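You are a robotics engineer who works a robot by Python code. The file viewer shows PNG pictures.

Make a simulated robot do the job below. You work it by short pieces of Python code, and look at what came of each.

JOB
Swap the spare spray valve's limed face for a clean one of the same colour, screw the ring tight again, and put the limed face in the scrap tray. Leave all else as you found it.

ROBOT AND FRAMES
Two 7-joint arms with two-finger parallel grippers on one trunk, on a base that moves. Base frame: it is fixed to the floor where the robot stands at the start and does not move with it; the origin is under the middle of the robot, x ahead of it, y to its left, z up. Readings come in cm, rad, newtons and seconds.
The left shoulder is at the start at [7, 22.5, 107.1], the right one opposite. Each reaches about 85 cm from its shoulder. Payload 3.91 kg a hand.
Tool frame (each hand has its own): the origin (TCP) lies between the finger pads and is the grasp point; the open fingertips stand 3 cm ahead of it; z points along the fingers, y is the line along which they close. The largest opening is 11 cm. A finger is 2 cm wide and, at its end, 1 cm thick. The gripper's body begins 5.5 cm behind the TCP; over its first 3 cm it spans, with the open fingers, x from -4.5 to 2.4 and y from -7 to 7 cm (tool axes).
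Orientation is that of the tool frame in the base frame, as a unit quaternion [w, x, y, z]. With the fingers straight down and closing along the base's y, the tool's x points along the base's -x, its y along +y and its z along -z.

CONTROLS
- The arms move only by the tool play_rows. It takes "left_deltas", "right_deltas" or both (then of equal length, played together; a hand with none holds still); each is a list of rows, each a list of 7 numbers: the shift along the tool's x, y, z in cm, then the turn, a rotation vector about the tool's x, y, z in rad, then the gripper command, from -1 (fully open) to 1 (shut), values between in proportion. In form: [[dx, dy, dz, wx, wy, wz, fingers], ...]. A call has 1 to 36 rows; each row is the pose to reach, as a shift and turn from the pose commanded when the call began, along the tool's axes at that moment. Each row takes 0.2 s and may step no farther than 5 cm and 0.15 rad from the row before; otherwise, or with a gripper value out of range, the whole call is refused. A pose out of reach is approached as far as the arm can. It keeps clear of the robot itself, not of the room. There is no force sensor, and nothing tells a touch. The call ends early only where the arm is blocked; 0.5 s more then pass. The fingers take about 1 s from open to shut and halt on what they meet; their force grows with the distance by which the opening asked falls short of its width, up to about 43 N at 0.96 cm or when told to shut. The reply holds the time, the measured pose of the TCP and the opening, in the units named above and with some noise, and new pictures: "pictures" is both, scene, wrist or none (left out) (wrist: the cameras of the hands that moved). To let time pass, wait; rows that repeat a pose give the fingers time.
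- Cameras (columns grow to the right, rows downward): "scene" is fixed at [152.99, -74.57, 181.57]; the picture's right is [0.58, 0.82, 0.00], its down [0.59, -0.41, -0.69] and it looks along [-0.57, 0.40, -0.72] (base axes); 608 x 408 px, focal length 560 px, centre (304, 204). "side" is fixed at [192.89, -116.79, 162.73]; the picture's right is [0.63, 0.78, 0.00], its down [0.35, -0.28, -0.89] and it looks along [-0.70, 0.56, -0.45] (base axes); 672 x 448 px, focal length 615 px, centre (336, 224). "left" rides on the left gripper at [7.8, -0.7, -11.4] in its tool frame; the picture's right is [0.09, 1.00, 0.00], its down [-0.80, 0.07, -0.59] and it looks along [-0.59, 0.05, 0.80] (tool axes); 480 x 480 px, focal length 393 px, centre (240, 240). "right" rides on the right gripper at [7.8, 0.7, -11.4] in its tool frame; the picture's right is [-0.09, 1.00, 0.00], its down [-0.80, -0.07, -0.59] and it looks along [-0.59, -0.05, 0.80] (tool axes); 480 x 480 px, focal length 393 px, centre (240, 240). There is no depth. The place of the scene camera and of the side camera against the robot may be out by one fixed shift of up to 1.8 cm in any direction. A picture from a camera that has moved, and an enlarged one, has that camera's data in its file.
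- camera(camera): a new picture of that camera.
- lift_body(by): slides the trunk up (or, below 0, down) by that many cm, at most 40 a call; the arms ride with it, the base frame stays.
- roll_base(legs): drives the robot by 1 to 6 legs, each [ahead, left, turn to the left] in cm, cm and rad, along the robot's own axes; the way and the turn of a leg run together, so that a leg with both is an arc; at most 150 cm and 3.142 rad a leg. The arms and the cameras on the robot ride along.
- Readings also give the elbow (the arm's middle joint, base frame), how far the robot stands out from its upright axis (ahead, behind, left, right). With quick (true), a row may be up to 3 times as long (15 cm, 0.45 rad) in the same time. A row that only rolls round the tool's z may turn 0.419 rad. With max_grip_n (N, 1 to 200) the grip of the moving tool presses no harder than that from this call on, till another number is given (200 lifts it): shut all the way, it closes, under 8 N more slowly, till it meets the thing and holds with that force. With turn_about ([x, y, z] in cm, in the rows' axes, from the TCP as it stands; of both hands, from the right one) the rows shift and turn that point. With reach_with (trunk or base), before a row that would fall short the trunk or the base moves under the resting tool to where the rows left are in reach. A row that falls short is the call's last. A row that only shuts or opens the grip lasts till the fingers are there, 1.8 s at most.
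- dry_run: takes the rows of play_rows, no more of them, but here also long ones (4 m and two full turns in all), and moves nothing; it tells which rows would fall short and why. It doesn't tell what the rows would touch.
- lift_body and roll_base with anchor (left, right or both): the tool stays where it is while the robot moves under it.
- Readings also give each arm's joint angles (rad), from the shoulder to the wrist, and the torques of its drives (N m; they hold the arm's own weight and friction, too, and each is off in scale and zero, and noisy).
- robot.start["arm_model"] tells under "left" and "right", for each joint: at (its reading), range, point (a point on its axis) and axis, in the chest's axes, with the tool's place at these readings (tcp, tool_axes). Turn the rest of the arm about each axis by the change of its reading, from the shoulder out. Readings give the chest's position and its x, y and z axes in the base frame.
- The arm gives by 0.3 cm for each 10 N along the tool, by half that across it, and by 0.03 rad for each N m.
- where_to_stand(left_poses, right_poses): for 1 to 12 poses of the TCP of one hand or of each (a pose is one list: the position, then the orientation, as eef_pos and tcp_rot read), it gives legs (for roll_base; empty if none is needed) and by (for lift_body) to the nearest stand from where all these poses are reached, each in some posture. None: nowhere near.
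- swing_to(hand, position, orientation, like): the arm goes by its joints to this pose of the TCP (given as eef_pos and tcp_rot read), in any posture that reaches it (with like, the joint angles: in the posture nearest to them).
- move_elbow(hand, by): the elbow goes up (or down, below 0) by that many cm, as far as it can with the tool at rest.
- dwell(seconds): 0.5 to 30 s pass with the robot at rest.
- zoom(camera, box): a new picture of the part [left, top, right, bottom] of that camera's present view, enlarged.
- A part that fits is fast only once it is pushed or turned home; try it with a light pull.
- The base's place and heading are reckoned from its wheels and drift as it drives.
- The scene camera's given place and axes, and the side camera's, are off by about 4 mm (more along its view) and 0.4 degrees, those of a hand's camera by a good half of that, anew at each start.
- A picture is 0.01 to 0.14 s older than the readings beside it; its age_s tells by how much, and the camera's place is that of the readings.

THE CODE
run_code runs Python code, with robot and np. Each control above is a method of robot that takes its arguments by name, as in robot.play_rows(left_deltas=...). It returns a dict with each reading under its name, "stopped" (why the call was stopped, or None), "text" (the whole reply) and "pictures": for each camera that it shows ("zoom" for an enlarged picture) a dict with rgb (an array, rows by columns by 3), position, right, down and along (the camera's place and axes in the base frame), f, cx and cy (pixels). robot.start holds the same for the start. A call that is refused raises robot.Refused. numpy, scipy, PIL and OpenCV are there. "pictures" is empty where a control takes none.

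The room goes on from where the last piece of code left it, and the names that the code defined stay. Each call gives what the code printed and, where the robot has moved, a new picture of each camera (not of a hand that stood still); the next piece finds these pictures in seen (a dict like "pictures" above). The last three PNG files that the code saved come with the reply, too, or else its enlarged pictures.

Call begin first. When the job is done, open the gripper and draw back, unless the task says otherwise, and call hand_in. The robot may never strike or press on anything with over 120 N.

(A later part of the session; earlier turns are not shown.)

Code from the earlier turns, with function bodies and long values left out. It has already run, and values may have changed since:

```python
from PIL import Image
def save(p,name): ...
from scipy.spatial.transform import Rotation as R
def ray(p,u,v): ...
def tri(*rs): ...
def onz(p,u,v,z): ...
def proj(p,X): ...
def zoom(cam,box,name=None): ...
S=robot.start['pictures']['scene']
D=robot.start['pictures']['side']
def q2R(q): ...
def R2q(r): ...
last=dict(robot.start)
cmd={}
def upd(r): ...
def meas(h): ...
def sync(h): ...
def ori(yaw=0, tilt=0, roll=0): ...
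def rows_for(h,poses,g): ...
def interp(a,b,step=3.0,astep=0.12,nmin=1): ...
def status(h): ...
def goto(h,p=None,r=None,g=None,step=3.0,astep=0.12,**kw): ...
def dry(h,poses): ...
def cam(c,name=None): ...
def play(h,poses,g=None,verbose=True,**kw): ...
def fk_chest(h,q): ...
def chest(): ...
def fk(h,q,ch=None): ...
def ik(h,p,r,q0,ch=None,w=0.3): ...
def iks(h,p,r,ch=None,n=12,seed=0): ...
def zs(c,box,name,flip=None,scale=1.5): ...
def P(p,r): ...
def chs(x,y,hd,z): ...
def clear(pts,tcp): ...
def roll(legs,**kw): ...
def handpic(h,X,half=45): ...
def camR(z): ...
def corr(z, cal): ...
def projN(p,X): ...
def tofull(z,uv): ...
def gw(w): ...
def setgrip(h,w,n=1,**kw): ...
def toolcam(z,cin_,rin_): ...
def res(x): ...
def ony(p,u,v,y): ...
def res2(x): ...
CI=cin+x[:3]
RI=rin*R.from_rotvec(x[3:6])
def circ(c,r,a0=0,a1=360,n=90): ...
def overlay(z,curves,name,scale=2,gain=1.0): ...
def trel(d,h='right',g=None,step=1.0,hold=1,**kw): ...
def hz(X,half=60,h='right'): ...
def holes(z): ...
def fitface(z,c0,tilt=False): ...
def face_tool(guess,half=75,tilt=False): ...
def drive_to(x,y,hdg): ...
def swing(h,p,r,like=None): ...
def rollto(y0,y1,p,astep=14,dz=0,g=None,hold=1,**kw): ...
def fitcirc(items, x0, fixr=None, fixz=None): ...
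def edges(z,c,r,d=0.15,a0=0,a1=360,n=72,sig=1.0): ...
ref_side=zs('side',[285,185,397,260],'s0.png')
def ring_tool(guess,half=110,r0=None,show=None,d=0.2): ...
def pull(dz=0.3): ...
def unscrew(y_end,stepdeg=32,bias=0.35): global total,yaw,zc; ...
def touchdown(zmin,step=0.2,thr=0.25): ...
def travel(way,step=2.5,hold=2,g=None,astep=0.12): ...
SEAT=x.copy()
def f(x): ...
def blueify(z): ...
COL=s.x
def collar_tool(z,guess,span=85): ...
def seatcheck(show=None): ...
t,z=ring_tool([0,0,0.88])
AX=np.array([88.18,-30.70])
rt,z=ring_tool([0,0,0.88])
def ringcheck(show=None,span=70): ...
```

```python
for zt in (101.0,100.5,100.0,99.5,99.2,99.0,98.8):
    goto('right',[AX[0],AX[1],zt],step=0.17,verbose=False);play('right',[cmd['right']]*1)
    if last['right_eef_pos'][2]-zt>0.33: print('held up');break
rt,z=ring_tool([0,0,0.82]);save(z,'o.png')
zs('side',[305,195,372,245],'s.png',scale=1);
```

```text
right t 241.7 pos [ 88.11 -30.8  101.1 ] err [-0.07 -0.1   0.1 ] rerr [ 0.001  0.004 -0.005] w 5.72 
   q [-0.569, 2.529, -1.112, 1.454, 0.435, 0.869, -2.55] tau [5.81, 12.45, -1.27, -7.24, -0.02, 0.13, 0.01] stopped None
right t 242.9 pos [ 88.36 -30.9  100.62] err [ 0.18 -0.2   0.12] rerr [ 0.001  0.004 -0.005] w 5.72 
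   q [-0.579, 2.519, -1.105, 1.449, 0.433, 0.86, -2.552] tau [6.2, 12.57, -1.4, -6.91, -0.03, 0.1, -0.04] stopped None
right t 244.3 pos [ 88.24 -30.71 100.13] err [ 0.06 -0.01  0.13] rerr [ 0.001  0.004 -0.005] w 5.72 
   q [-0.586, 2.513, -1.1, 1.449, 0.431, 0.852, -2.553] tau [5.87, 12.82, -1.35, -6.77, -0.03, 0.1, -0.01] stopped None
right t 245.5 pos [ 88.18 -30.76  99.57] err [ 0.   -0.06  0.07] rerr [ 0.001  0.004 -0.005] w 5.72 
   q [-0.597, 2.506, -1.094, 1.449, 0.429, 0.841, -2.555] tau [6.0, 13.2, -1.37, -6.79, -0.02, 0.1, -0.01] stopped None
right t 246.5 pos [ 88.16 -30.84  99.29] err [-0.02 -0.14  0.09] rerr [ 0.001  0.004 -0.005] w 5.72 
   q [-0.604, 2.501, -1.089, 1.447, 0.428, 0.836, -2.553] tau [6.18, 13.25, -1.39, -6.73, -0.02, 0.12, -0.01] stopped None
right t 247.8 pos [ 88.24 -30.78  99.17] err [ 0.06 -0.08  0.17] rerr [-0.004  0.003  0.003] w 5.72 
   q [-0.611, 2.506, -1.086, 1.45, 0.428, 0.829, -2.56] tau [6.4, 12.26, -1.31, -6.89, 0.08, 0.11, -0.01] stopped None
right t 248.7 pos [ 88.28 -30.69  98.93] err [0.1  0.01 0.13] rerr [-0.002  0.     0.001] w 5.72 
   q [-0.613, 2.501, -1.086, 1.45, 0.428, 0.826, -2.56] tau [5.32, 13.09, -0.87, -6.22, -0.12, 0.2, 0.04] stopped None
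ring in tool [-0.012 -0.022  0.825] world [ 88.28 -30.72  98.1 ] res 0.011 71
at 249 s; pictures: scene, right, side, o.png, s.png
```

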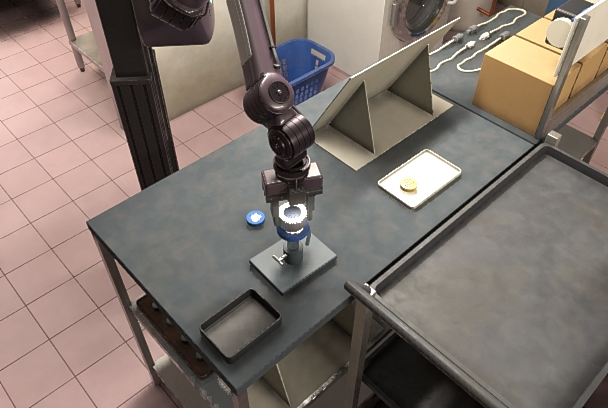

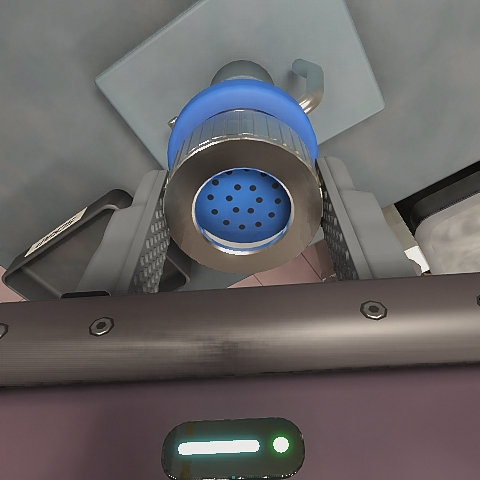

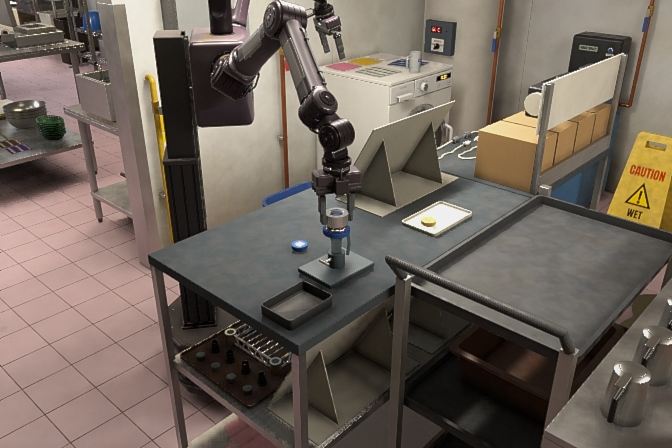

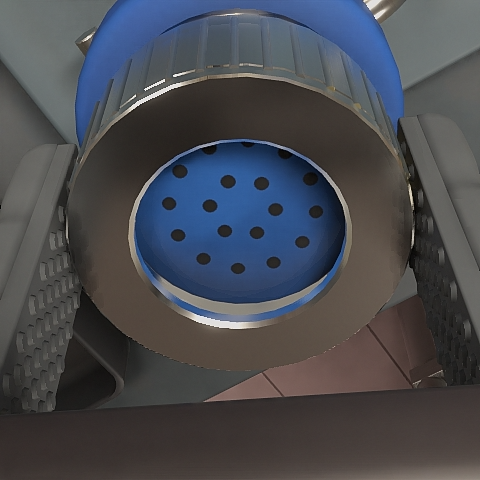

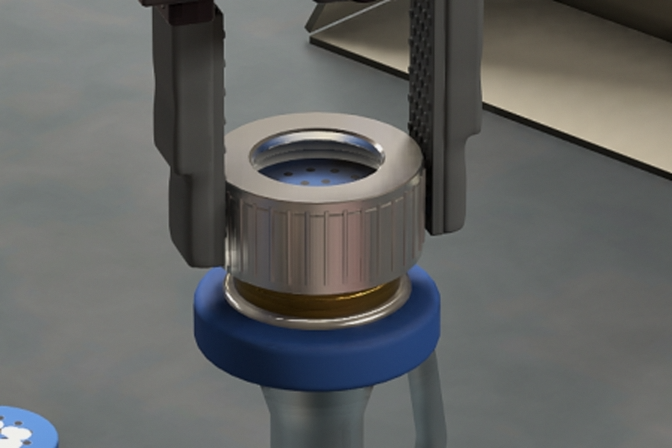

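```python
zc=98.95; total=1080; yaw=340
def screw(y_end,stepdeg=40,bias=-0.22,astep=8,tmax=0.5):
    global yaw,zc,total
    goto('right',[AX[0],AX[1],zc+bias],verbose=False)
    while yaw>y_end:
        y1=max(yaw-stepdeg,y_end);dz=0.2*(y1-yaw)/360
        r=rollto(yaw,y1,[AX[0],AX[1],zc+bias],astep=astep,dz=dz,hold=1); total+=y1-yaw; yaw=y1; zc+=dz
        e=last['right_eef_pos'][2]-zc; tq=last['right_joint torques'][6]; print('total',total,'z above thread',round(e,2),'torque',tq)
        if r.get('bad') or abs(tq)>tmax: return False
    return True
screw(220)
goto('right',[AX[0],AX[1],zc],verbose=False)
pull(0.35)
goto('right',[AX[0],AX[1],zc],verbose=True)
rt,z=ring_tool([0,0,0.82]);save(z,'o.png')
zs('side',[305,195,372,245],'s.png',scale=1);
```

```text
right t 250.4 pos [ 88.24 -30.74  98.91] err [ 0.06 -0.04  0.2 ] rerr [-0.002  0.001  0.004] w 5.72 
   q [-0.499, 2.459, -1.007, 1.466, 0.166, 0.852, -2.03] tau [5.34, 11.6, 0.71, -4.75, 0.33, 0.19, 0.1] stopped None
total 1040 z above thread -0.02 torque 0.1
right t 251.7 pos [ 88.09 -30.8   98.91] err [-0.09 -0.1   0.22] rerr [0.    0.003 0.   ] w 5.72 
   q [-0.389, 2.403, -0.932, 1.47, -0.101, 0.853, -1.504] tau [5.05, 12.15, 2.03, -5.36, 0.51, 0.14, 0.08] stopped None
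total 1000 z above thread 0.0 torque 0.08
right t 253.0 pos [ 88.04 -30.77  98.88] err [-0.14 -0.07  0.22] rerr [ 0.001 -0.002  0.004] w 5.72 
   q [-0.286, 2.334, -0.855, 1.456, -0.367, 0.833, -0.981] tau [5.18, 14.55, 2.53, -6.24, 0.45, -0.23, 0.1] stopped None
total 960 z above thread -0.0 torque 0.1
right t 254.1 pos [ 88.04 -30.77  98.89] err [-0.14 -0.07 -0.34] rerr [-0.    -0.     0.002] w 5.72 
   q [-0.279, 2.337, -0.859, 1.463, -0.367, 0.831, -0.981] tau [6.36, 18.33, 2.29, -9.07, 0.27, -0.07, 0.03] stopped None
pull: rose 0.0 of 0.35
right t 254.6 pos [ 88.04 -30.77  98.89] err [-0.14 -0.07  0.01] rerr [-0.    -0.     0.002] w 5.72 
   q [-0.283, 2.335, -0.857, 1.461, -0.367, 0.831, -0.981] tau [5.12, 15.62, 2.62, -7.22, 0.35, 0.22, 0.06] stopped None
ring in tool [-0.02  -0.013  0.84 ] world [ 88.02 -30.77  98.05] res 0.014 72
at 255 s; pictures: scene, right, side, o.png, s.png
```

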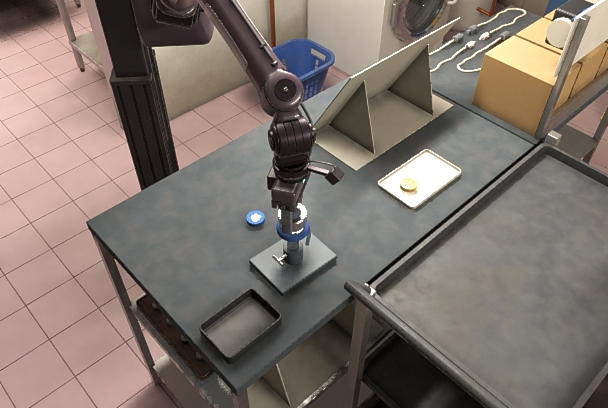

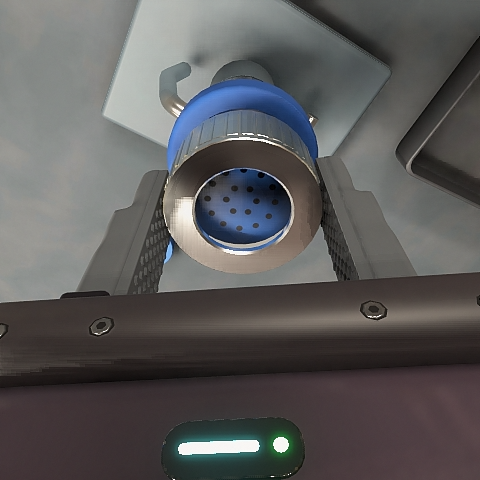

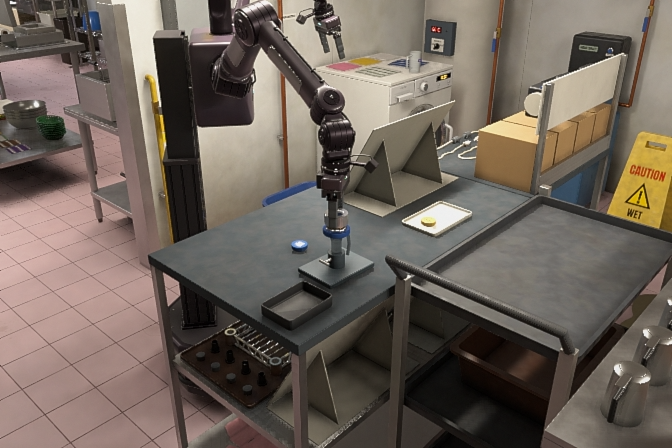

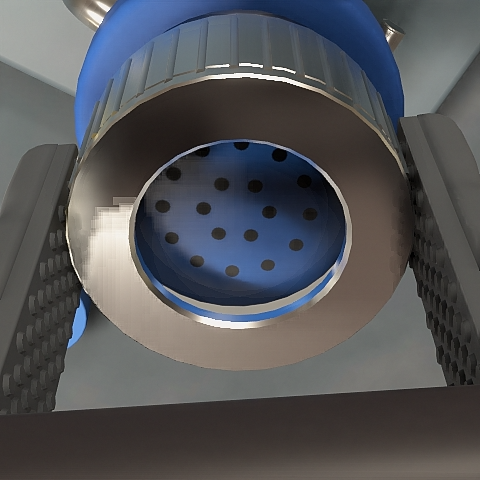

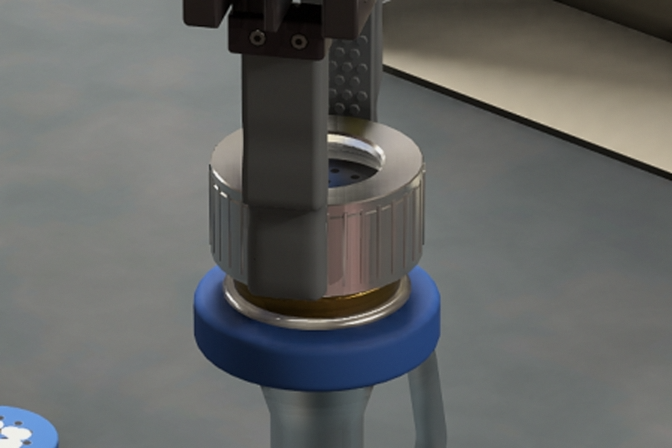

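```python
AX=np.array([88.16,-30.74])
def regrip(y_new):
    global yaw
    goto('right',[AX[0],AX[1],zc],verbose=False)
    setgrip('right',8.0,n=2,verbose=False)
    rollto(yaw,y_new,[AX[0],AX[1],zc],astep=20,hold=2); yaw=y_new
    t,z=ring_tool([0,0,0.85])
    play('right',[cmd['right']]*2,g=1.0)
    t,z=ring_tool([0,0,0.85])
ok=screw(-20,stepdeg=80,bias=-0.1)
if ok:
    regrip(340)
    ok=screw(-20,stepdeg=90,bias=-0.1)
rt,z=ring_tool([0,0,0.82]);save(z,'o.png')
zs('side',[305,195,372,245],'s.png',scale=1);
```

```text
right t 257.4 pos [ 88.02 -30.67  98.83] err [-0.14  0.07  0.09] rerr [0.005 0.002 0.   ] w 5.72 
   q [-0.08, 2.155, -0.71, 1.384, -0.862, 0.712, 0.093] tau [4.69, 17.7, 2.77, -8.14, -0.26, -0.59, 0.05] stopped None
total 880 z above thread -0.01 torque 0.05
right t 259.9 pos [ 88.08 -30.56  98.91] err [-0.08  0.18  0.22] rerr [0. 0. 0.] w 5.72 
   q [0.12, 1.974, -0.604, 1.292, -1.218, 0.51, 1.272] tau [3.93, 16.94, 4.1, -4.55, -0.41, -0.13, 0.06] stopped None
total 800 z above thread 0.12 torque 0.06
right t 262.3 pos [ 88.24 -30.7   98.69] err [0.08 0.04 0.04] rerr [-0.002  0.    -0.001] w 5.72 
   q [0.159, 1.939, -0.588, 1.272, -1.274, 0.464, 2.634] tau [3.99, 16.74, 4.29, -2.67, -0.28, 0.3, 0.05] stopped None
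total 720 z above thread -0.06 torque 0.05
right t 268.9 pos [ 88.17 -30.83  98.73] err [ 0.01 -0.09 -0.02] rerr [-0.006  0.001 -0.001] w 8.04 
   q [-0.803, 2.543, -1.196, 1.403, 0.784, 0.735, -2.327] tau [6.74, 9.78, -2.52, -5.85, -0.11, 0.15, 0.04] stopped None
ring in tool [-0.125  0.082  0.858] world [ 88.31 -30.8   97.87] res 0.009 72
right t 270.1 pos [ 88.15 -30.68  98.76] err [-0.01  0.06  0.01] rerr [ 0.003 -0.005 -0.001] w 5.75 
   q [-0.798, 2.541, -1.197, 1.407, 0.785, 0.728, -2.33] tau [6.59, 9.66, -3.6, -5.62, -0.17, 0.29, -0.08] stopped None
ring in tool [-0.114 -0.012  0.801] world [ 88.26 -30.73  97.96] res 0.011 67
right t 273.3 pos [ 88.18 -30.66  98.71] err [0.02 0.08 0.11] rerr [-0.003 -0.002 -0.002] w 5.75 
   q [-0.532, 2.468, -1.025, 1.466, 0.232, 0.838, -1.112] tau [4.51, 11.7, -1.29, -6.02, -0.5, 0.01, 0.08] stopped None
total 630 z above thread 0.01 torque 0.08
right t 276.0 pos [ 88.16 -30.72  98.62] err [0.   0.02 0.07] rerr [-0.004  0.003 -0.001] w 5.75 
   q [-0.293, 2.33, -0.85, 1.454, -0.368, 0.829, 0.07] tau [4.81, 14.57, 1.51, -6.82, -0.2, 0.03, 0.06] stopped None
total 540 z above thread -0.03 torque 0.06
right t 278.7 pos [ 88.13 -30.74  98.57] err [-0.03  0.    0.07] rerr [0.005 0.003 0.001] w 5.75 
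   q [-0.077, 2.136, -0.696, 1.374, -0.885, 0.698, 1.299] tau [4.16, 16.33, 3.63, -6.01, 0.03, 0.02, 0.06] stopped None
total 450 z above thread -0.03 torque 0.06
right t 281.4 pos [ 88.08 -30.77  98.67] err [-0.08 -0.03  0.22] rerr [ 0.004 -0.001 -0.003] w 5.75 
   q [0.171, 1.93, -0.592, 1.265, -1.279, 0.459, 2.63] tau [4.23, 17.19, 4.96, -4.88, 0.5, -0.29, 0.09] stopped None
total 360 z above thread 0.12 torque 0.09
ring in tool [-0.121 -0.012  0.818] world [ 88.19 -30.82  97.85] res 0.012 69
at 281 s; pictures: scene, right, side, o.png, s.png
```

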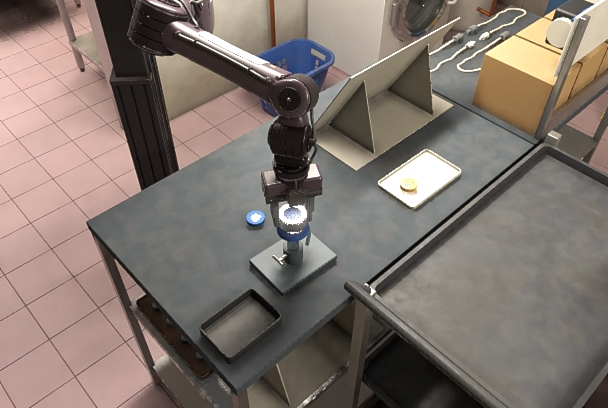

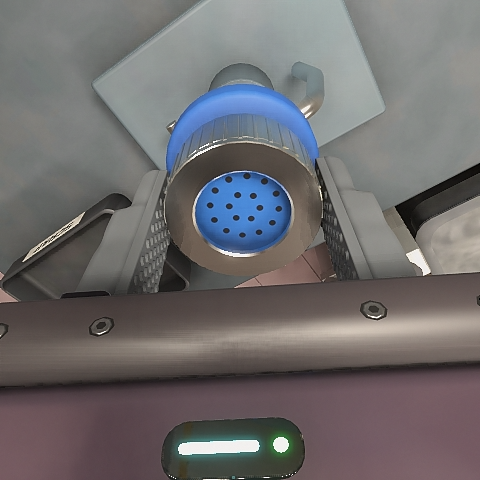

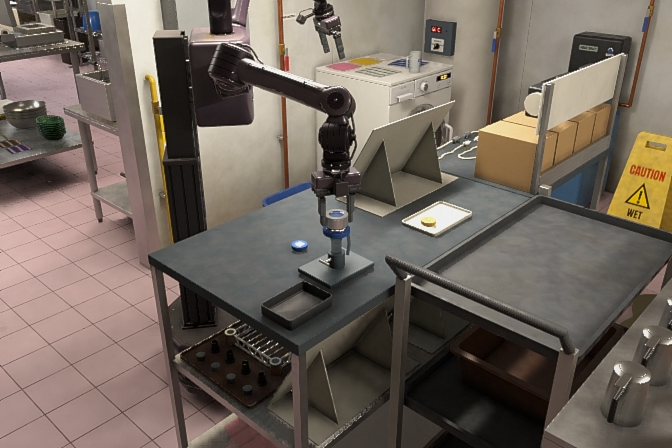

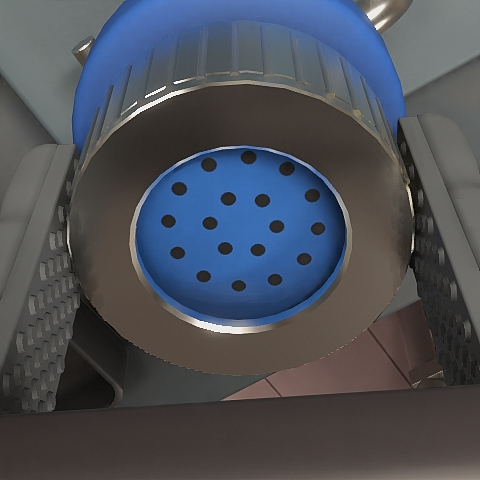

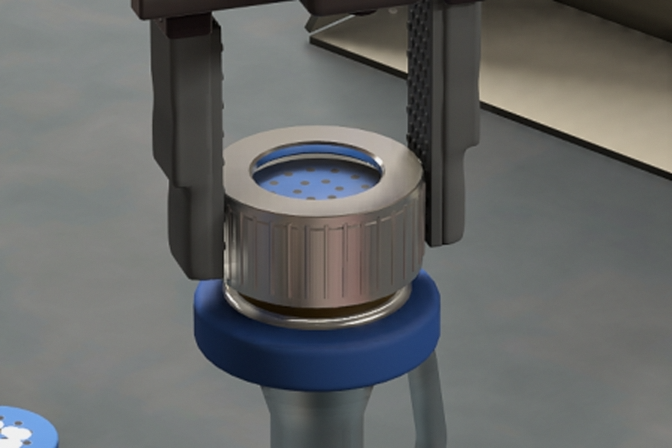

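```python
regrip(260)
ok=screw(-20,stepdeg=70,bias=-0.05,tmax=0.25)
if ok:
    regrip(160)
    ok=screw(80,stepdeg=10,bias=-0.03,astep=4,tmax=0.6)
rt,z=ring_tool([0,0,0.82]);save(z,'o.png')
zs('side',[305,195,372,245],'s.png',scale=1);
```

```text
right t 286.7 pos [ 88.18 -30.71  98.7 ] err [0.02 0.03 0.15] rerr [-0.003 -0.003  0.006] w 8.02 
   q [-0.552, 2.48, -1.042, 1.471, 0.284, 0.827, -1.26] tau [5.92, 12.44, -0.68, -6.87, -0.1, 0.12, 0.04] stopped None
ring in tool [-0.088  0.052  0.931] world [ 88.22 -30.81  97.77] res 0.008 72
right t 288.1 pos [ 88.06 -30.67  98.72] err [-0.1   0.07  0.17] rerr [-0.002 -0.001  0.003] w 5.67 
   q [-0.552, 2.478, -1.042, 1.468, 0.284, 0.829, -1.258] tau [5.39, 11.84, -1.36, -5.8, -0.25, 0.35, -0.04] stopped None
ring in tool [-0.148 -0.014  0.905] world [ 88.02 -30.82  97.82] res 0.011 71
right t 290.6 pos [ 88.11 -30.71  98.69] err [-0.05  0.03  0.23] rerr [-0.    -0.     0.002] w 5.67 
   q [-0.368, 2.382, -0.909, 1.466, -0.168, 0.845, -0.328] tau [4.56, 12.72, 0.03, -6.19, -0.54, 0.03, 0.08] stopped None
total 290 z above thread 0.18 torque 0.08
right t 292.7 pos [ 88.21 -30.77  98.57] err [ 0.05 -0.03  0.15] rerr [-0.003 -0.001 -0.004] w 5.67 
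   q [-0.197, 2.25, -0.78, 1.426, -0.609, 0.784, 0.613] tau [3.83, 13.61, 2.33, -4.68, -0.13, 0.47, 0.06] stopped None
total 220 z above thread 0.1 torque 0.06
right t 294.9 pos [ 88.11 -30.82  98.64] err [-0.05 -0.08  0.26] rerr [ 0.002  0.001 -0.002] w 5.67 
   q [-0.024, 2.087, -0.665, 1.349, -0.995, 0.649, 1.581] tau [3.93, 15.08, 3.74, -4.75, -0.01, 0.11, 0.09] stopped None
total 150 z above thread 0.21 torque 0.09
right t 297.0 pos [ 88.07 -30.59  98.48] err [-0.09  0.15  0.14] rerr [ 0.004 -0.001  0.001] w 5.67 
   q [0.162, 1.932, -0.59, 1.267, -1.272, 0.464, 2.63] tau [3.37, 16.08, 4.71, -4.37, 0.38, -0.18, 0.08] stopped None
total 80 z above thread 0.09 torque 0.08
right t 301.1 pos [ 88.03 -30.7   98.49] err [-0.13  0.04  0.1 ] rerr [-0.001  0.004  0.005] w 7.98 
   q [-0.288, 2.325, -0.852, 1.457, -0.372, 0.824, 0.063] tau [5.14, 14.74, 1.27, -6.82, -0.14, 0.02, 0.04] stopped None
ring in tool [ 0.027 -0.024  0.904] world [ 88.06 -30.69  97.59] res 0.007 71
right t 302.3 pos [ 88.27 -30.71  98.51] err [0.11 0.03 0.12] rerr [-0.004  0.001  0.005] w 5.67 
   q [-0.29, 2.325, -0.85, 1.456, -0.372, 0.82, 0.063] tau [4.74, 14.95, 0.9, -5.72, -0.35, 0.04, -0.01] stopped None
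ring in tool [-0.105 -0.014  0.877] world [ 88.18 -30.67  97.63] res 0.008 71
right t 303.5 pos [ 88.27 -30.71  98.5 ] err [0.11 0.03 0.14] rerr [-0.001  0.002  0.004] w 5.66 
   q [-0.262, 2.304, -0.831, 1.449, -0.44, 0.812, 0.192] tau [4.18, 14.22, 0.83, -5.95, -0.67, 0.11, 0.1] stopped None
total 70 z above thread 0.11 torque 0.1
right t 304.4 pos [ 88.28 -30.71  98.5 ] err [0.12 0.03 0.15] rerr [-0.003  0.003  0.002] w 5.66 
   q [-0.239, 2.281, -0.808, 1.44, -0.51, 0.801, 0.325] tau [4.26, 14.46, 1.99, -5.85, -0.11, 0.26, 0.0] stopped None
total 60 z above thread 0.12 torque 0.0
right t 305.3 pos [ 88.28 -30.71  98.49] err [0.12 0.03 0.14] rerr [-0.004  0.002  0.005] w 5.66 
   q [-0.213, 2.26, -0.787, 1.431, -0.576, 0.789, 0.454] tau [4.8, 16.39, 2.86, -7.25, 0.11, 0.1, 0.05] stopped None
total 50 z above thread 0.11 torque 0.05
right t 306.3 pos [ 88.28 -30.71  98.49] err [0.12 0.03 0.15] rerr [-0.002  0.004 -0.   ] w 5.66 
   q [-0.188, 2.234, -0.766, 1.419, -0.642, 0.775, 0.59] tau [4.47, 16.03, 3.27, -7.02, 0.21, -0.03, 0.08] stopped None
total 40 z above thread 0.12 torque 0.08
right t 307.1 pos [ 88.28 -30.71  98.48] err [0.12 0.03 0.14] rerr [-0.002  0.004  0.006] w 5.66 
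   q [-0.175, 2.22, -0.756, 1.414, -0.677, 0.766, 0.735] tau [4.9, 15.44, 3.12, -6.42, 0.08, 0.01, 0.09] stopped None
total 30 z above thread 0.11 torque 0.09
right t 308.7 pos [ 88.28 -30.72  98.48] err [0.12 0.02 0.15] rerr [-0.     0.003  0.004] w 5.66 
   q [-0.141, 2.196, -0.742, 1.403, -0.74, 0.747, 0.867] tau [3.99, 15.91, 1.06, -6.49, -0.82, -0.17, 0.05] stopped None
total 20 z above thread 0.12 torque 0.05
right t 309.8 pos [ 88.28 -30.72  98.47] err [0.12 0.02 0.14] rerr [0.    0.006 0.008] w 5.66 
   q [-0.117, 2.171, -0.723, 1.391, -0.799, 0.728, 0.998] tau [3.72, 14.65, 1.49, -4.68, -0.94, 0.04, 0.4] stopped None
total 10 z above thread 0.11 torque 0.4
right t 310.7 pos [ 88.28 -30.72  98.46] err [0.12 0.02 0.14] rerr [-0.001  0.002  0.014] w 5.66 
   q [-0.091, 2.147, -0.705, 1.379, -0.857, 0.707, 1.127] tau [3.69, 14.46, 2.16, -5.2, -0.85, 0.0, 0.5] stopped None
total 0 z above thread 0.11 torque 0.5
ring in tool [-0.089 -0.02   0.855] world [ 88.31 -30.64  97.6 ] res 0.013 71
at 311 s; pictures: scene, right, side, o.png, s.png
```

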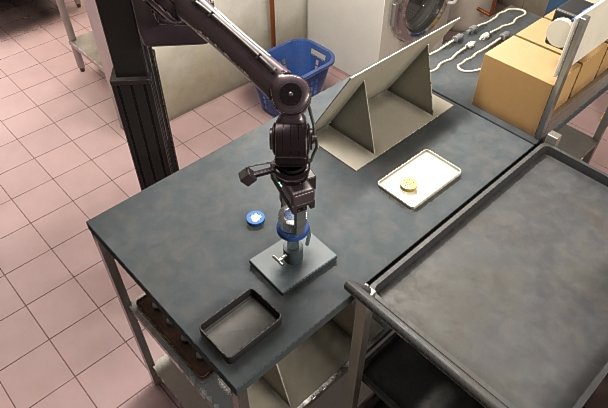

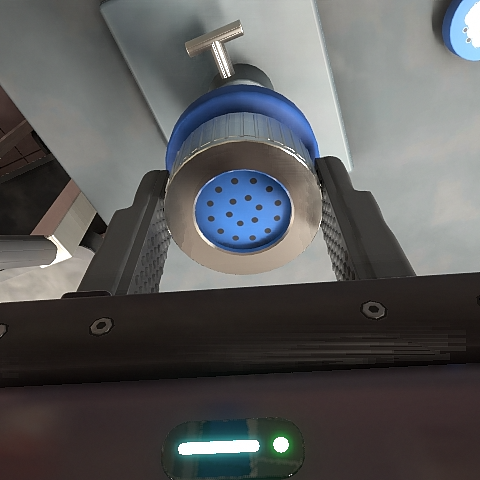

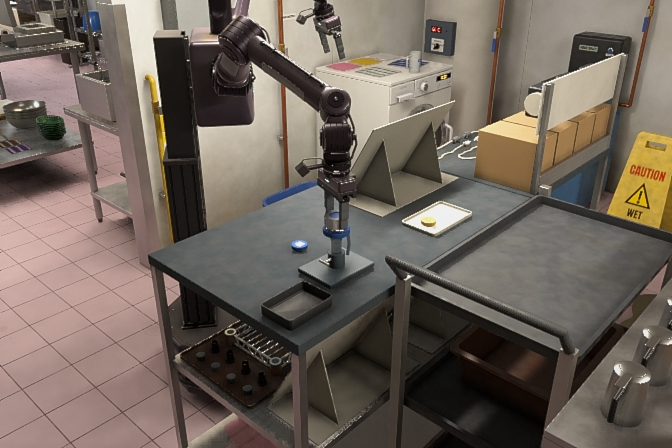

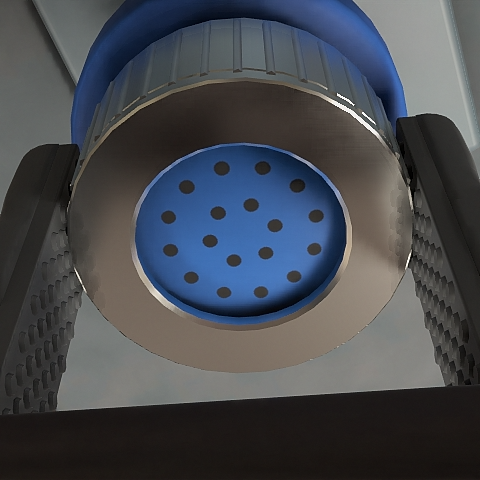

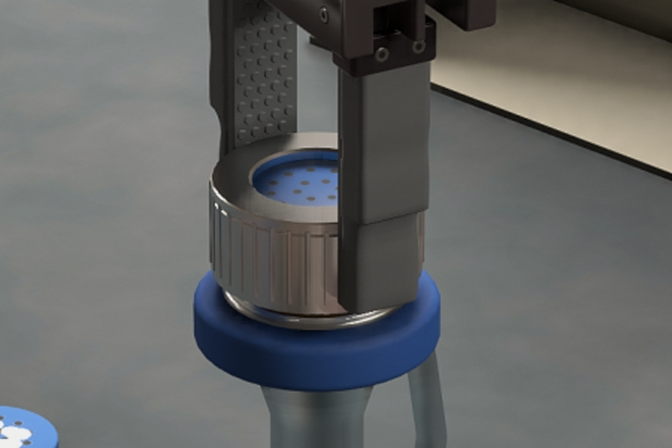

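```python
pa=zoom('scene',[235,195,350,305]); zA=hz([88.17,-30.7,97],half=110)
for i in range(5):
    ok=screw(yaw-2,stepdeg=2,bias=-0.03,astep=1,tmax=0.9)
    if not ok: break
pb=zoom('scene',[235,195,350,305]); zB=hz([88.17,-30.7,97],half=110)
Image.fromarray(np.vstack([np.hstack([pa['rgb'],pb['rgb']]),np.pad(np.hstack([zA['rgb'],zB['rgb']]),((0,0),(128,128),(0,0)))])).save('o.png')
```

```text
right t 311.7 pos [ 88.28 -30.75  98.46] err [ 0.12 -0.01  0.14] rerr [0.003 0.003 0.038] w 5.67 
   q [-0.086, 2.143, -0.705, 1.379, -0.862, 0.705, 1.14] tau [3.98, 14.58, 2.41, -5.03, -0.93, 0.05, 1.4] stopped None
total -2 z above thread 0.11 torque 1.4
at 312 s; pictures: scene, side, o.png
```

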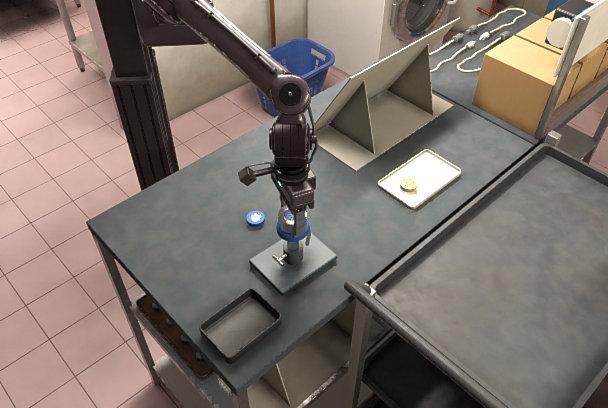

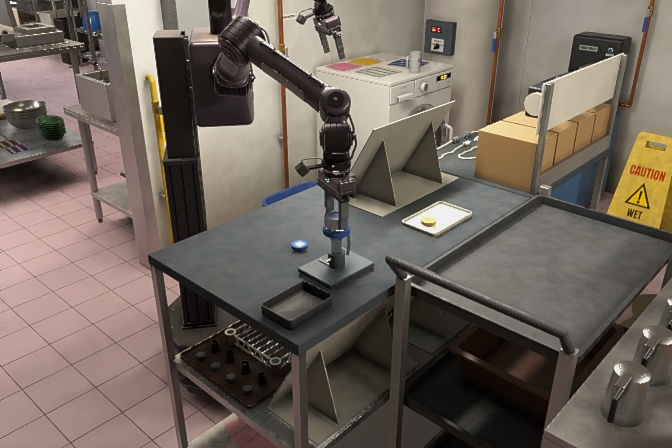

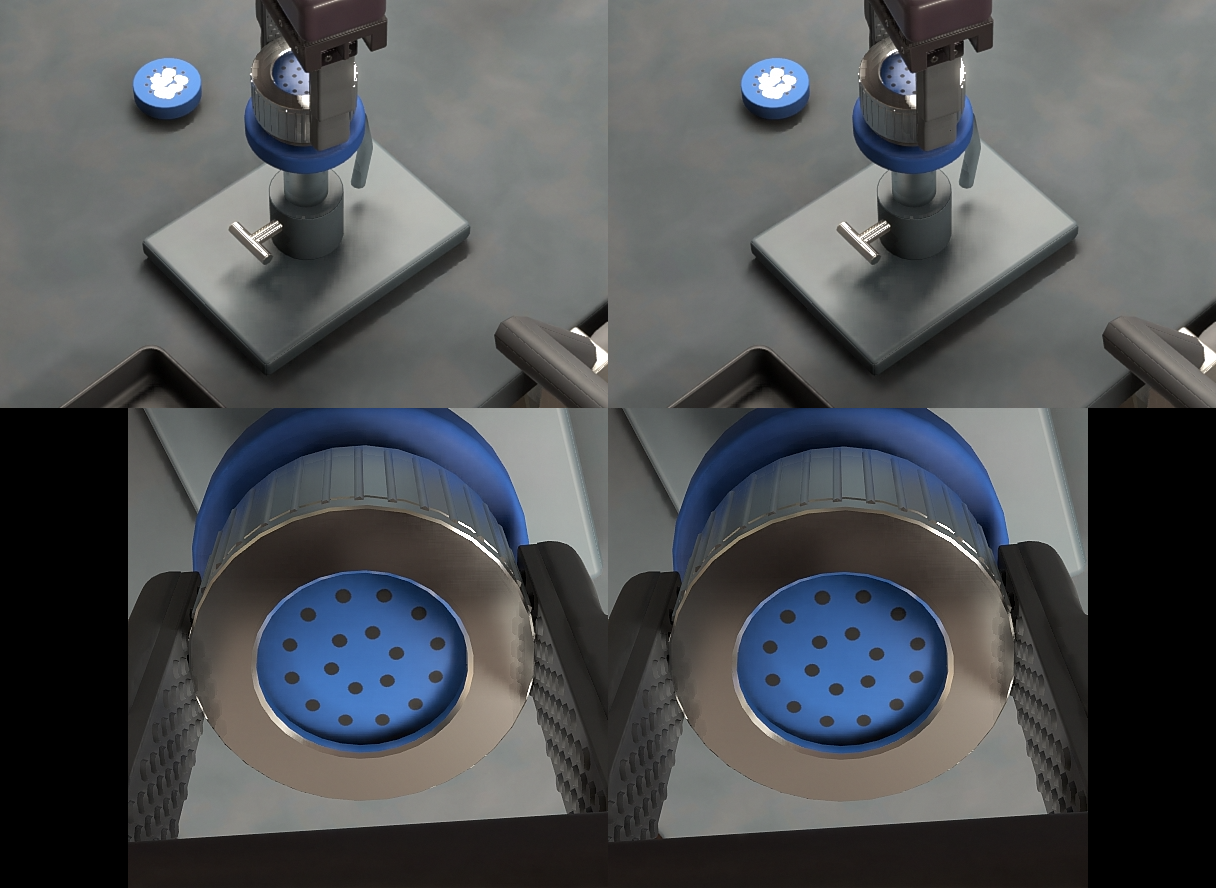

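```python
rollto(yaw,yaw+1,cmd['right'][0],astep=1);yaw+=1
setgrip('right',8.0,n=2)
goto('right',[AX[0],AX[1],104.5],step=1)
travel([([73,-31.5,104],ori(70)),([73,-31.4,90.5],ori(70))],g=gw(6.5))
ft,z=face_tool([0,0,7.2],half=85)
trel([ft[0],ft[1],ft[2]-3.6],step=0.8,hold=2)
ft,z=face_tool([0,0,3.6],half=80)
trel([ft[0]*.7,ft[1]*.7,ft[2]-2.2],step=0.4,hold=2)
ft,z=face_tool([0,0,2.2],half=80)
now=zoom('side',[285,185,397,260])
Image.fromarray(np.hstack([ref_side['rgb'][100:400,190:430],now['rgb'][100:400,190:430]])).resize((1200,750),Image.LANCZOS).save('s.png')
for uv in[(250,290),(282,321),(231,361),(200,329)]: print((onz(S,*uv,84.4)+[0.8,0.75,0.33]).round(1))
```

```text
right t 312.2 pos [ 88.27 -30.75  98.46] err [ 0.11 -0.01  0.14] rerr [0.003 0.003 0.018] w 5.69 
   q [-0.086, 2.143, -0.707, 1.379, -0.862, 0.705, 1.14] tau [3.97, 14.63, 2.14, -4.86, -0.62, 0.1, 0.74] stopped None
right t 314.0 pos [ 88.11 -30.72  98.32] err [-0.05  0.02  0.  ] rerr [ 0.002  0.004 -0.001] w 7.95 
   q [-0.084, 2.14, -0.703, 1.377, -0.869, 0.702, 1.154] tau [3.97, 16.31, 3.45, -5.82, 0.03, 0.02, 0.04] stopped None
right t 315.8 pos [ 88.28 -30.67 104.47] err [ 0.12  0.07 -0.03] rerr [ 0.003  0.003 -0.001] w 7.95 
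   q [-0.075, 2.264, -0.703, 1.367, -0.909, 0.829, 1.129] tau [4.01, 15.96, 3.05, -6.46, -0.07, 0.14, -0.06] stopped None
right t 319.2 pos [ 72.98 -31.09  90.63] err [-0.02  0.31  0.13] rerr [ 0.001 -0.002  0.004] w 6.51 
   q [0.578, 2.15, -1.213, 1.991, -0.888, 0.229, 1.45] tau [1.52, 11.94, 4.15, -1.96, 0.02, 0.01, 0.04] stopped None
holes 10 rms 3.16 face in tool [ 0.247 -0.074  7.325] world [ 72.98 -31.34  83.3 ] tilt [-0.  0.]
right t 320.6 pos [ 72.97 -31.66  86.97] err [-0.02 -0.    0.19] rerr [ 0.001 -0.002  0.004] w 6.51 
   q [0.559, 2.079, -1.29, 1.951, -0.808, 0.171, 1.442] tau [1.8, 12.31, 4.17, -1.66, -0.09, 0.02, 0.04] stopped None
holes 9 rms 0.19 face in tool [-0.219  0.022  3.606] world [ 73.03 -31.44  83.36] tilt [-0.  0.]
right t 321.9 pos [ 73.03 -31.54  85.34] err [ 0.01 -0.03 -0.03] rerr [-0.    -0.003  0.004] w 6.51 
   q [0.548, 2.04, -1.309, 1.929, -0.784, 0.15, 1.442] tau [1.44, 12.2, 3.96, -1.43, -0.03, 0.06, 0.02] stopped None
holes 8 rms 0.22 face in tool [-0.102  0.004  2.146] world [ 73.07 -31.44  83.19] tilt [-0.  0.]
[ 91.2 -43.6  84.7]
[101.4 -42.3  84.7]
[103.1 -55.   84.7]
[ 93.5 -56.5  84.7]
at 322 s; pictures: scene, right, side, s.png
```

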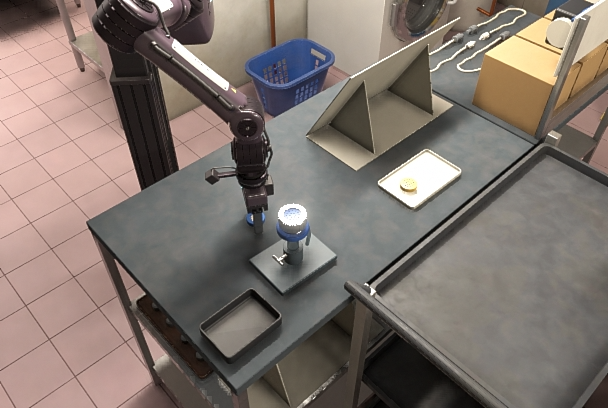

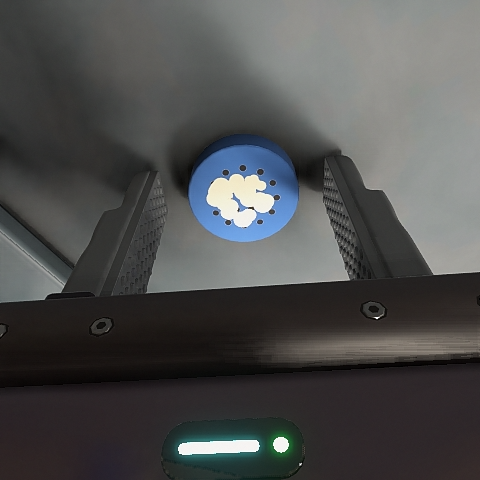

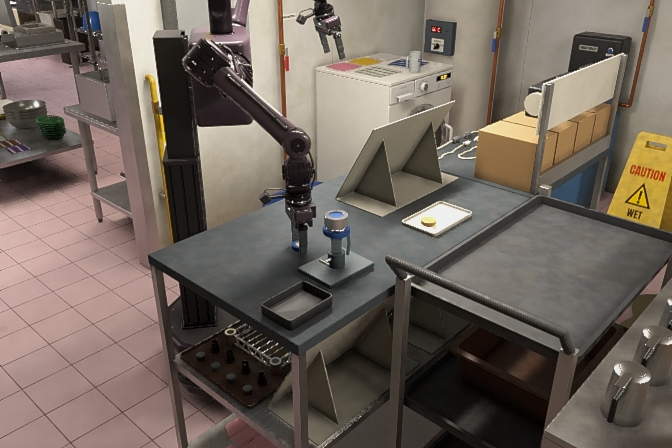

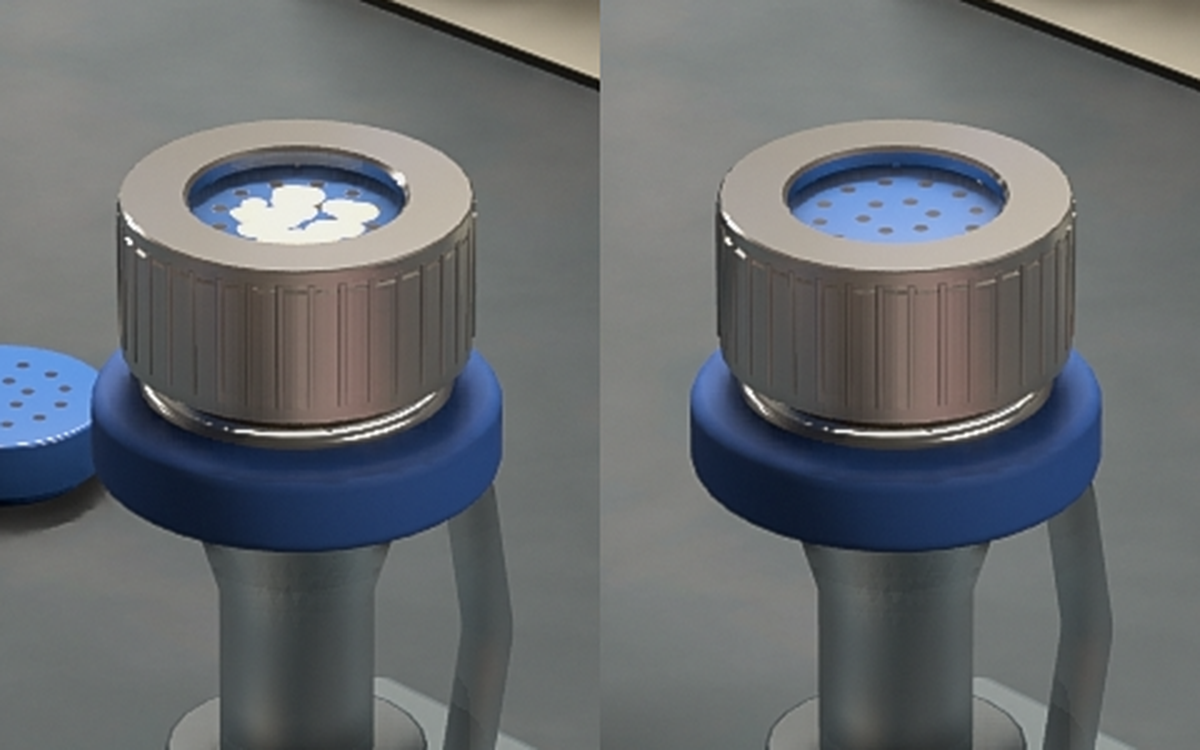

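```python
play('right',[cmd['right']]*2,g=1.0,max_grip_n=20)
trel([0,0,-2],step=0.7)
ft,z=face_tool([0,0,2.15],half=80)
travel([([73,-31.5,100],ori(70))])
X,Y,H=last['robot x, y, heading']
d=R.from_euler('z',-H).apply([15.4-X,-41.5-Y,0])
r=roll([[float(d[0]),float(d[1]),0.]])
for way in ([([82,-50,97],ori(7)),([96.5,-49.5,95],ori(7)),([96.5,-49.5,85.7],ori(7))],[([82,-50,97],ori(97)),([96.5,-49.5,95],ori(97)),([96.5,-49.5,85.7],ori(97))]):
    path=[];a=cmd['right']
    for b in way:
        b=(np.array(b[0],float),b[1]); path+=interp(a,b,step=2.5);a=b
    dry('right',path)
```

```text
right t 323.7 pos [ 73.04 -31.52  85.35] err [ 0.02 -0.01 -0.02] rerr [-0.002  0.006  0.004] w 4.18 
   q [0.546, 2.037, -1.304, 1.923, -0.792, 0.157, 1.44] tau [1.43, 11.84, 3.92, -1.82, -0.06, 0.08, -0.03] stopped None
right t 324.6 pos [ 72.82 -31.51  87.32] err [-0.2  -0.   -0.05] rerr [-0.003  0.005  0.004] w 4.18 
   q [0.557, 2.082, -1.272, 1.951, -0.827, 0.183, 1.443] tau [1.46, 11.43, 4.26, -2.14, -0.13, 0.13, -0.01] stopped None
holes 9 rms 0.3 face in tool [-0.109 -0.013  2.167] world [ 72.86 -31.42  85.15] tilt [-0.  0.]
right t 326.7 pos [ 73.04 -31.62 100.04] err [ 0.04 -0.12  0.04] rerr [-0.002  0.006  0.004] w 4.18 
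   q [0.604, 2.34, -1.03, 2.037, -1.056, 0.431, 1.422] tau [1.09, 10.81, 4.32, -3.28, -0.11, 0.16, -0.08] stopped None
None [15.69, -41.83, 1.091] [16.35, -41.53, 121.21]
every row is in reach
every row is in reach
at 329 s; pictures: scene, right, left, side, 465_zoom.png
```

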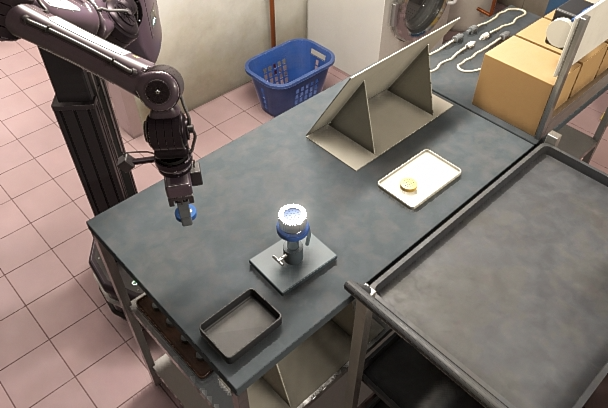

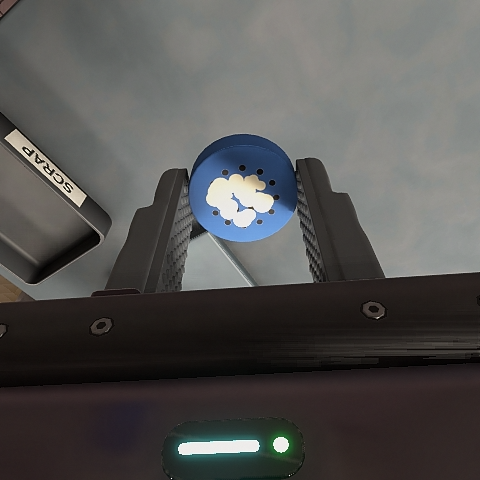

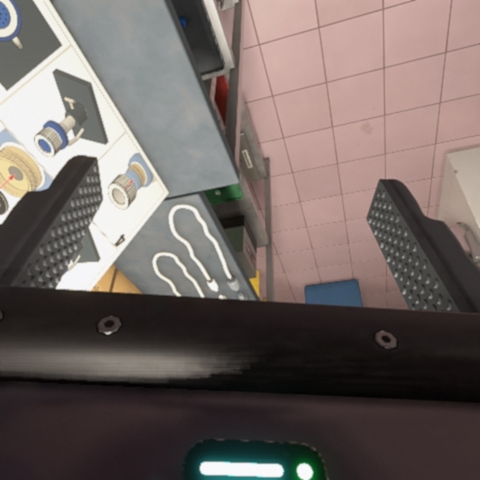

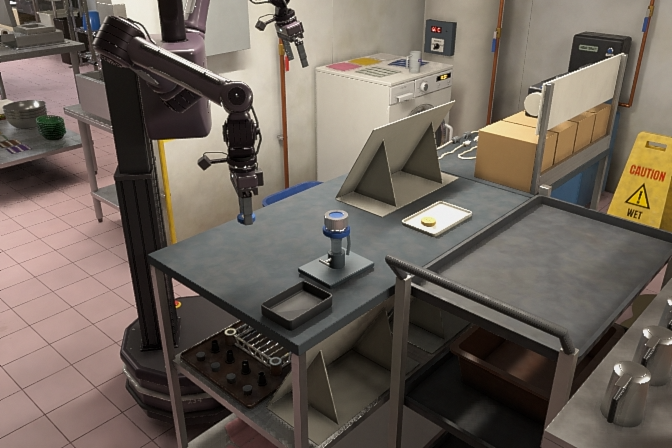

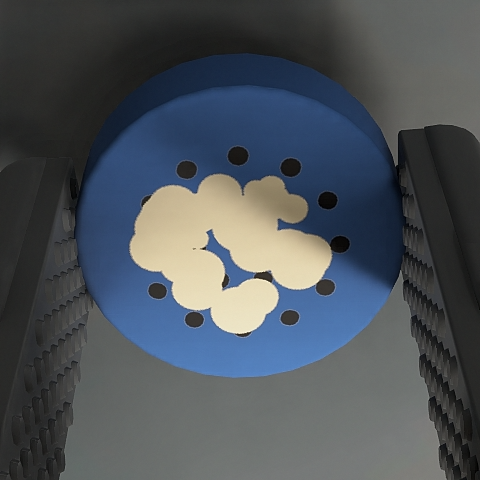

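```python
print('cart handle end',tri(ray(S,348,288),ray(D,390,262)))
travel([([82,-50,97],ori(7)),([96.8,-49.5,95],ori(7)),([96.8,-49.5,92],ori(7))])
p,r=meas('right');f_=toolcam(cam('right'),p+r.apply(CI),r*RI)
overlay(f_,[circ([96.8,-49.5,82.0],2.2)],'o.png',gain=1.4)
```

```text
cart handle end (array([106.0161227 , -31.07295458,  92.29636754]), [0.016925227766060216, 0.016925227766057784])
right t 333.7 pos [ 96.81 -49.71  91.97] err [ 0.01 -0.21 -0.03] rerr [ 0.    -0.002 -0.   ] w 4.18 
   q [-0.67, 1.843, -0.047, 0.86, -1.105, 0.627, 2.065] tau [5.44, 14.53, 2.8, -4.69, -0.11, 0.07, -0.07] stopped None
at 334 s; pictures: scene, right, side, o.png
```

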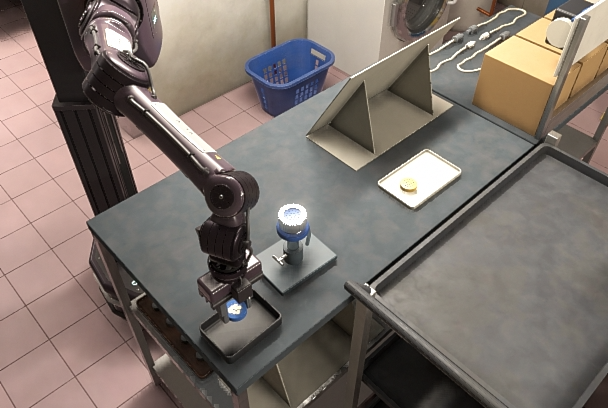

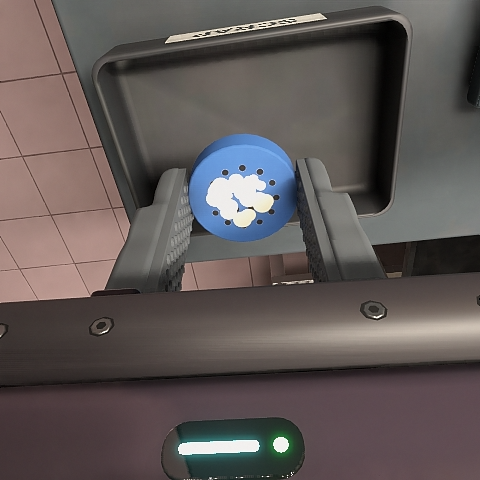

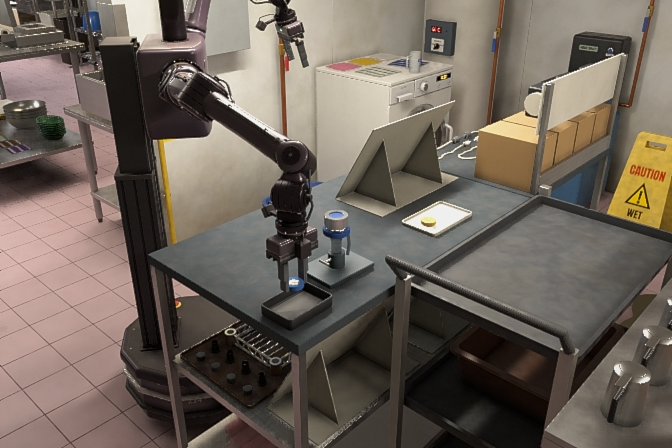

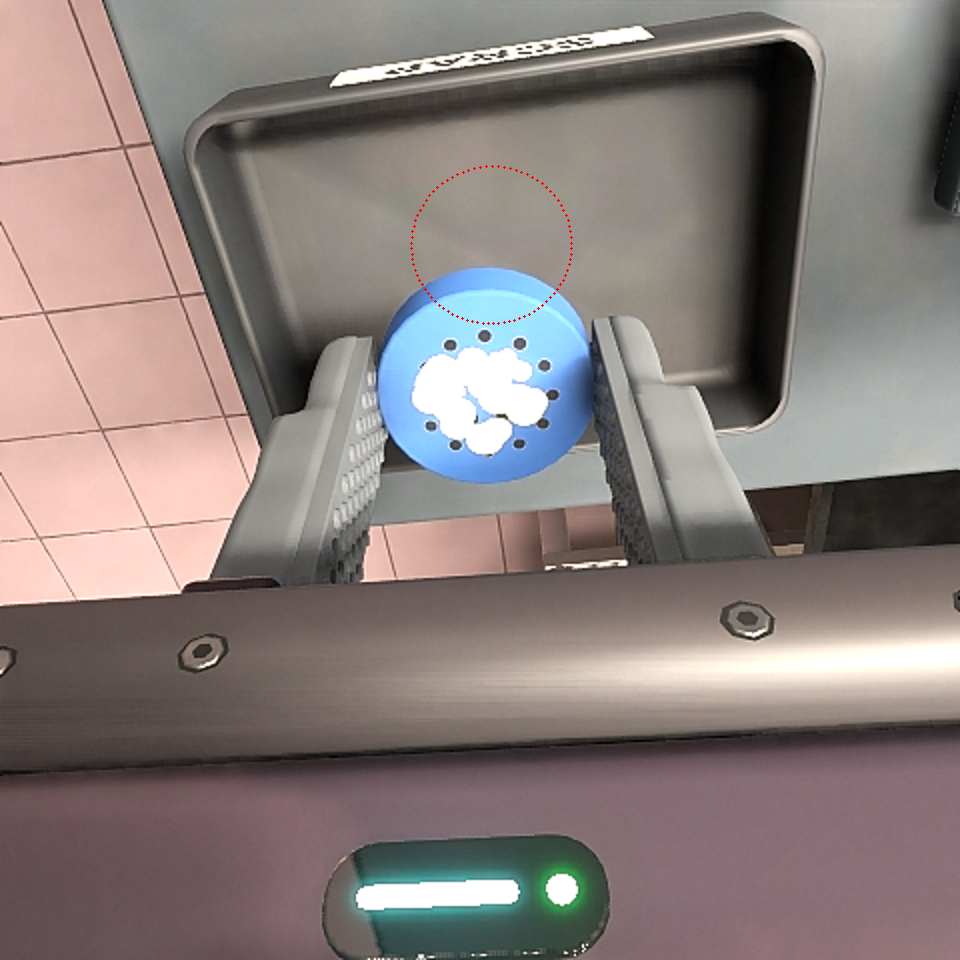

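```python
travel([([96.8,-49.5,86.4],ori(7))],step=0.8)
ok=touchdown(85.1)
if ok:
    p,r=cmd['right'];goto('right',p+[0,0,0.22],verbose=False)
    setgrip('right',6.3,n=2)
    travel([([96.8,-49.5,96],ori(7))],step=1.5)
    ft,z=face_tool([0,0,12.4],half=70)
```

```text
right t 335.5 pos [ 96.89 -49.58  86.26] err [ 0.09 -0.08 -0.14] rerr [ 0.002 -0.002 -0.   ] w 4.18 
   q [-0.969, 1.838, 0.07, 0.853, -0.878, 0.679, 2.218] tau [5.63, 10.28, 2.35, -5.28, -0.14, 0.08, -0.03] stopped None
cmd z 86.2 meas [96.78, -49.54, 86.14] tau [5.51, 10.07, 2.32, -5.34, -0.11, 0.08, -0.04]
cmd z 86.0 meas [96.92, -49.63, 85.78] tau [5.67, 9.92, 2.34, -5.25, -0.13, 0.05, -0.07]
cmd z 85.8 meas [96.82, -49.56, 85.81] tau [4.68, 9.95, 2.37, -5.0, 0.0, 0.19, -0.05]
cmd z 85.6 meas [96.82, -49.56, 85.81] tau [4.36, 9.13, 2.03, -4.85, -0.03, 0.08, -0.02]
cmd z 85.4 meas [96.83, -49.55, 85.8] tau [4.49, 7.3, 1.76, -3.21, 0.12, 0.01, -0.07]
right t 340.4 pos [ 96.77 -49.45  85.67] err [-0.03  0.05  0.05] rerr [0.002 0.002 0.004] w 6.28 
   q [-1.018, 1.845, 0.087, 0.85, -0.843, 0.691, 2.244] tau [5.22, 10.01, 2.46, -5.47, 0.04, 0.13, 0.05] stopped None
right t 342.3 pos [ 96.92 -49.45  96.03] err [0.12 0.05 0.03] rerr [-0.     0.002  0.004] w 6.28 
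   q [-0.525, 1.909, -0.176, 0.873, -1.168, 0.682, 2.04] tau [4.94, 16.57, 3.08, -5.41, 0.04, 0.14, 0.06] stopped None
holes 8 rms 8.73 face in tool [-0.33   0.258 13.777] world [ 97.19 -49.15  82.25] tilt [-0. -0.]
at 342 s; pictures: scene, right, side, 487_zoom.png
```

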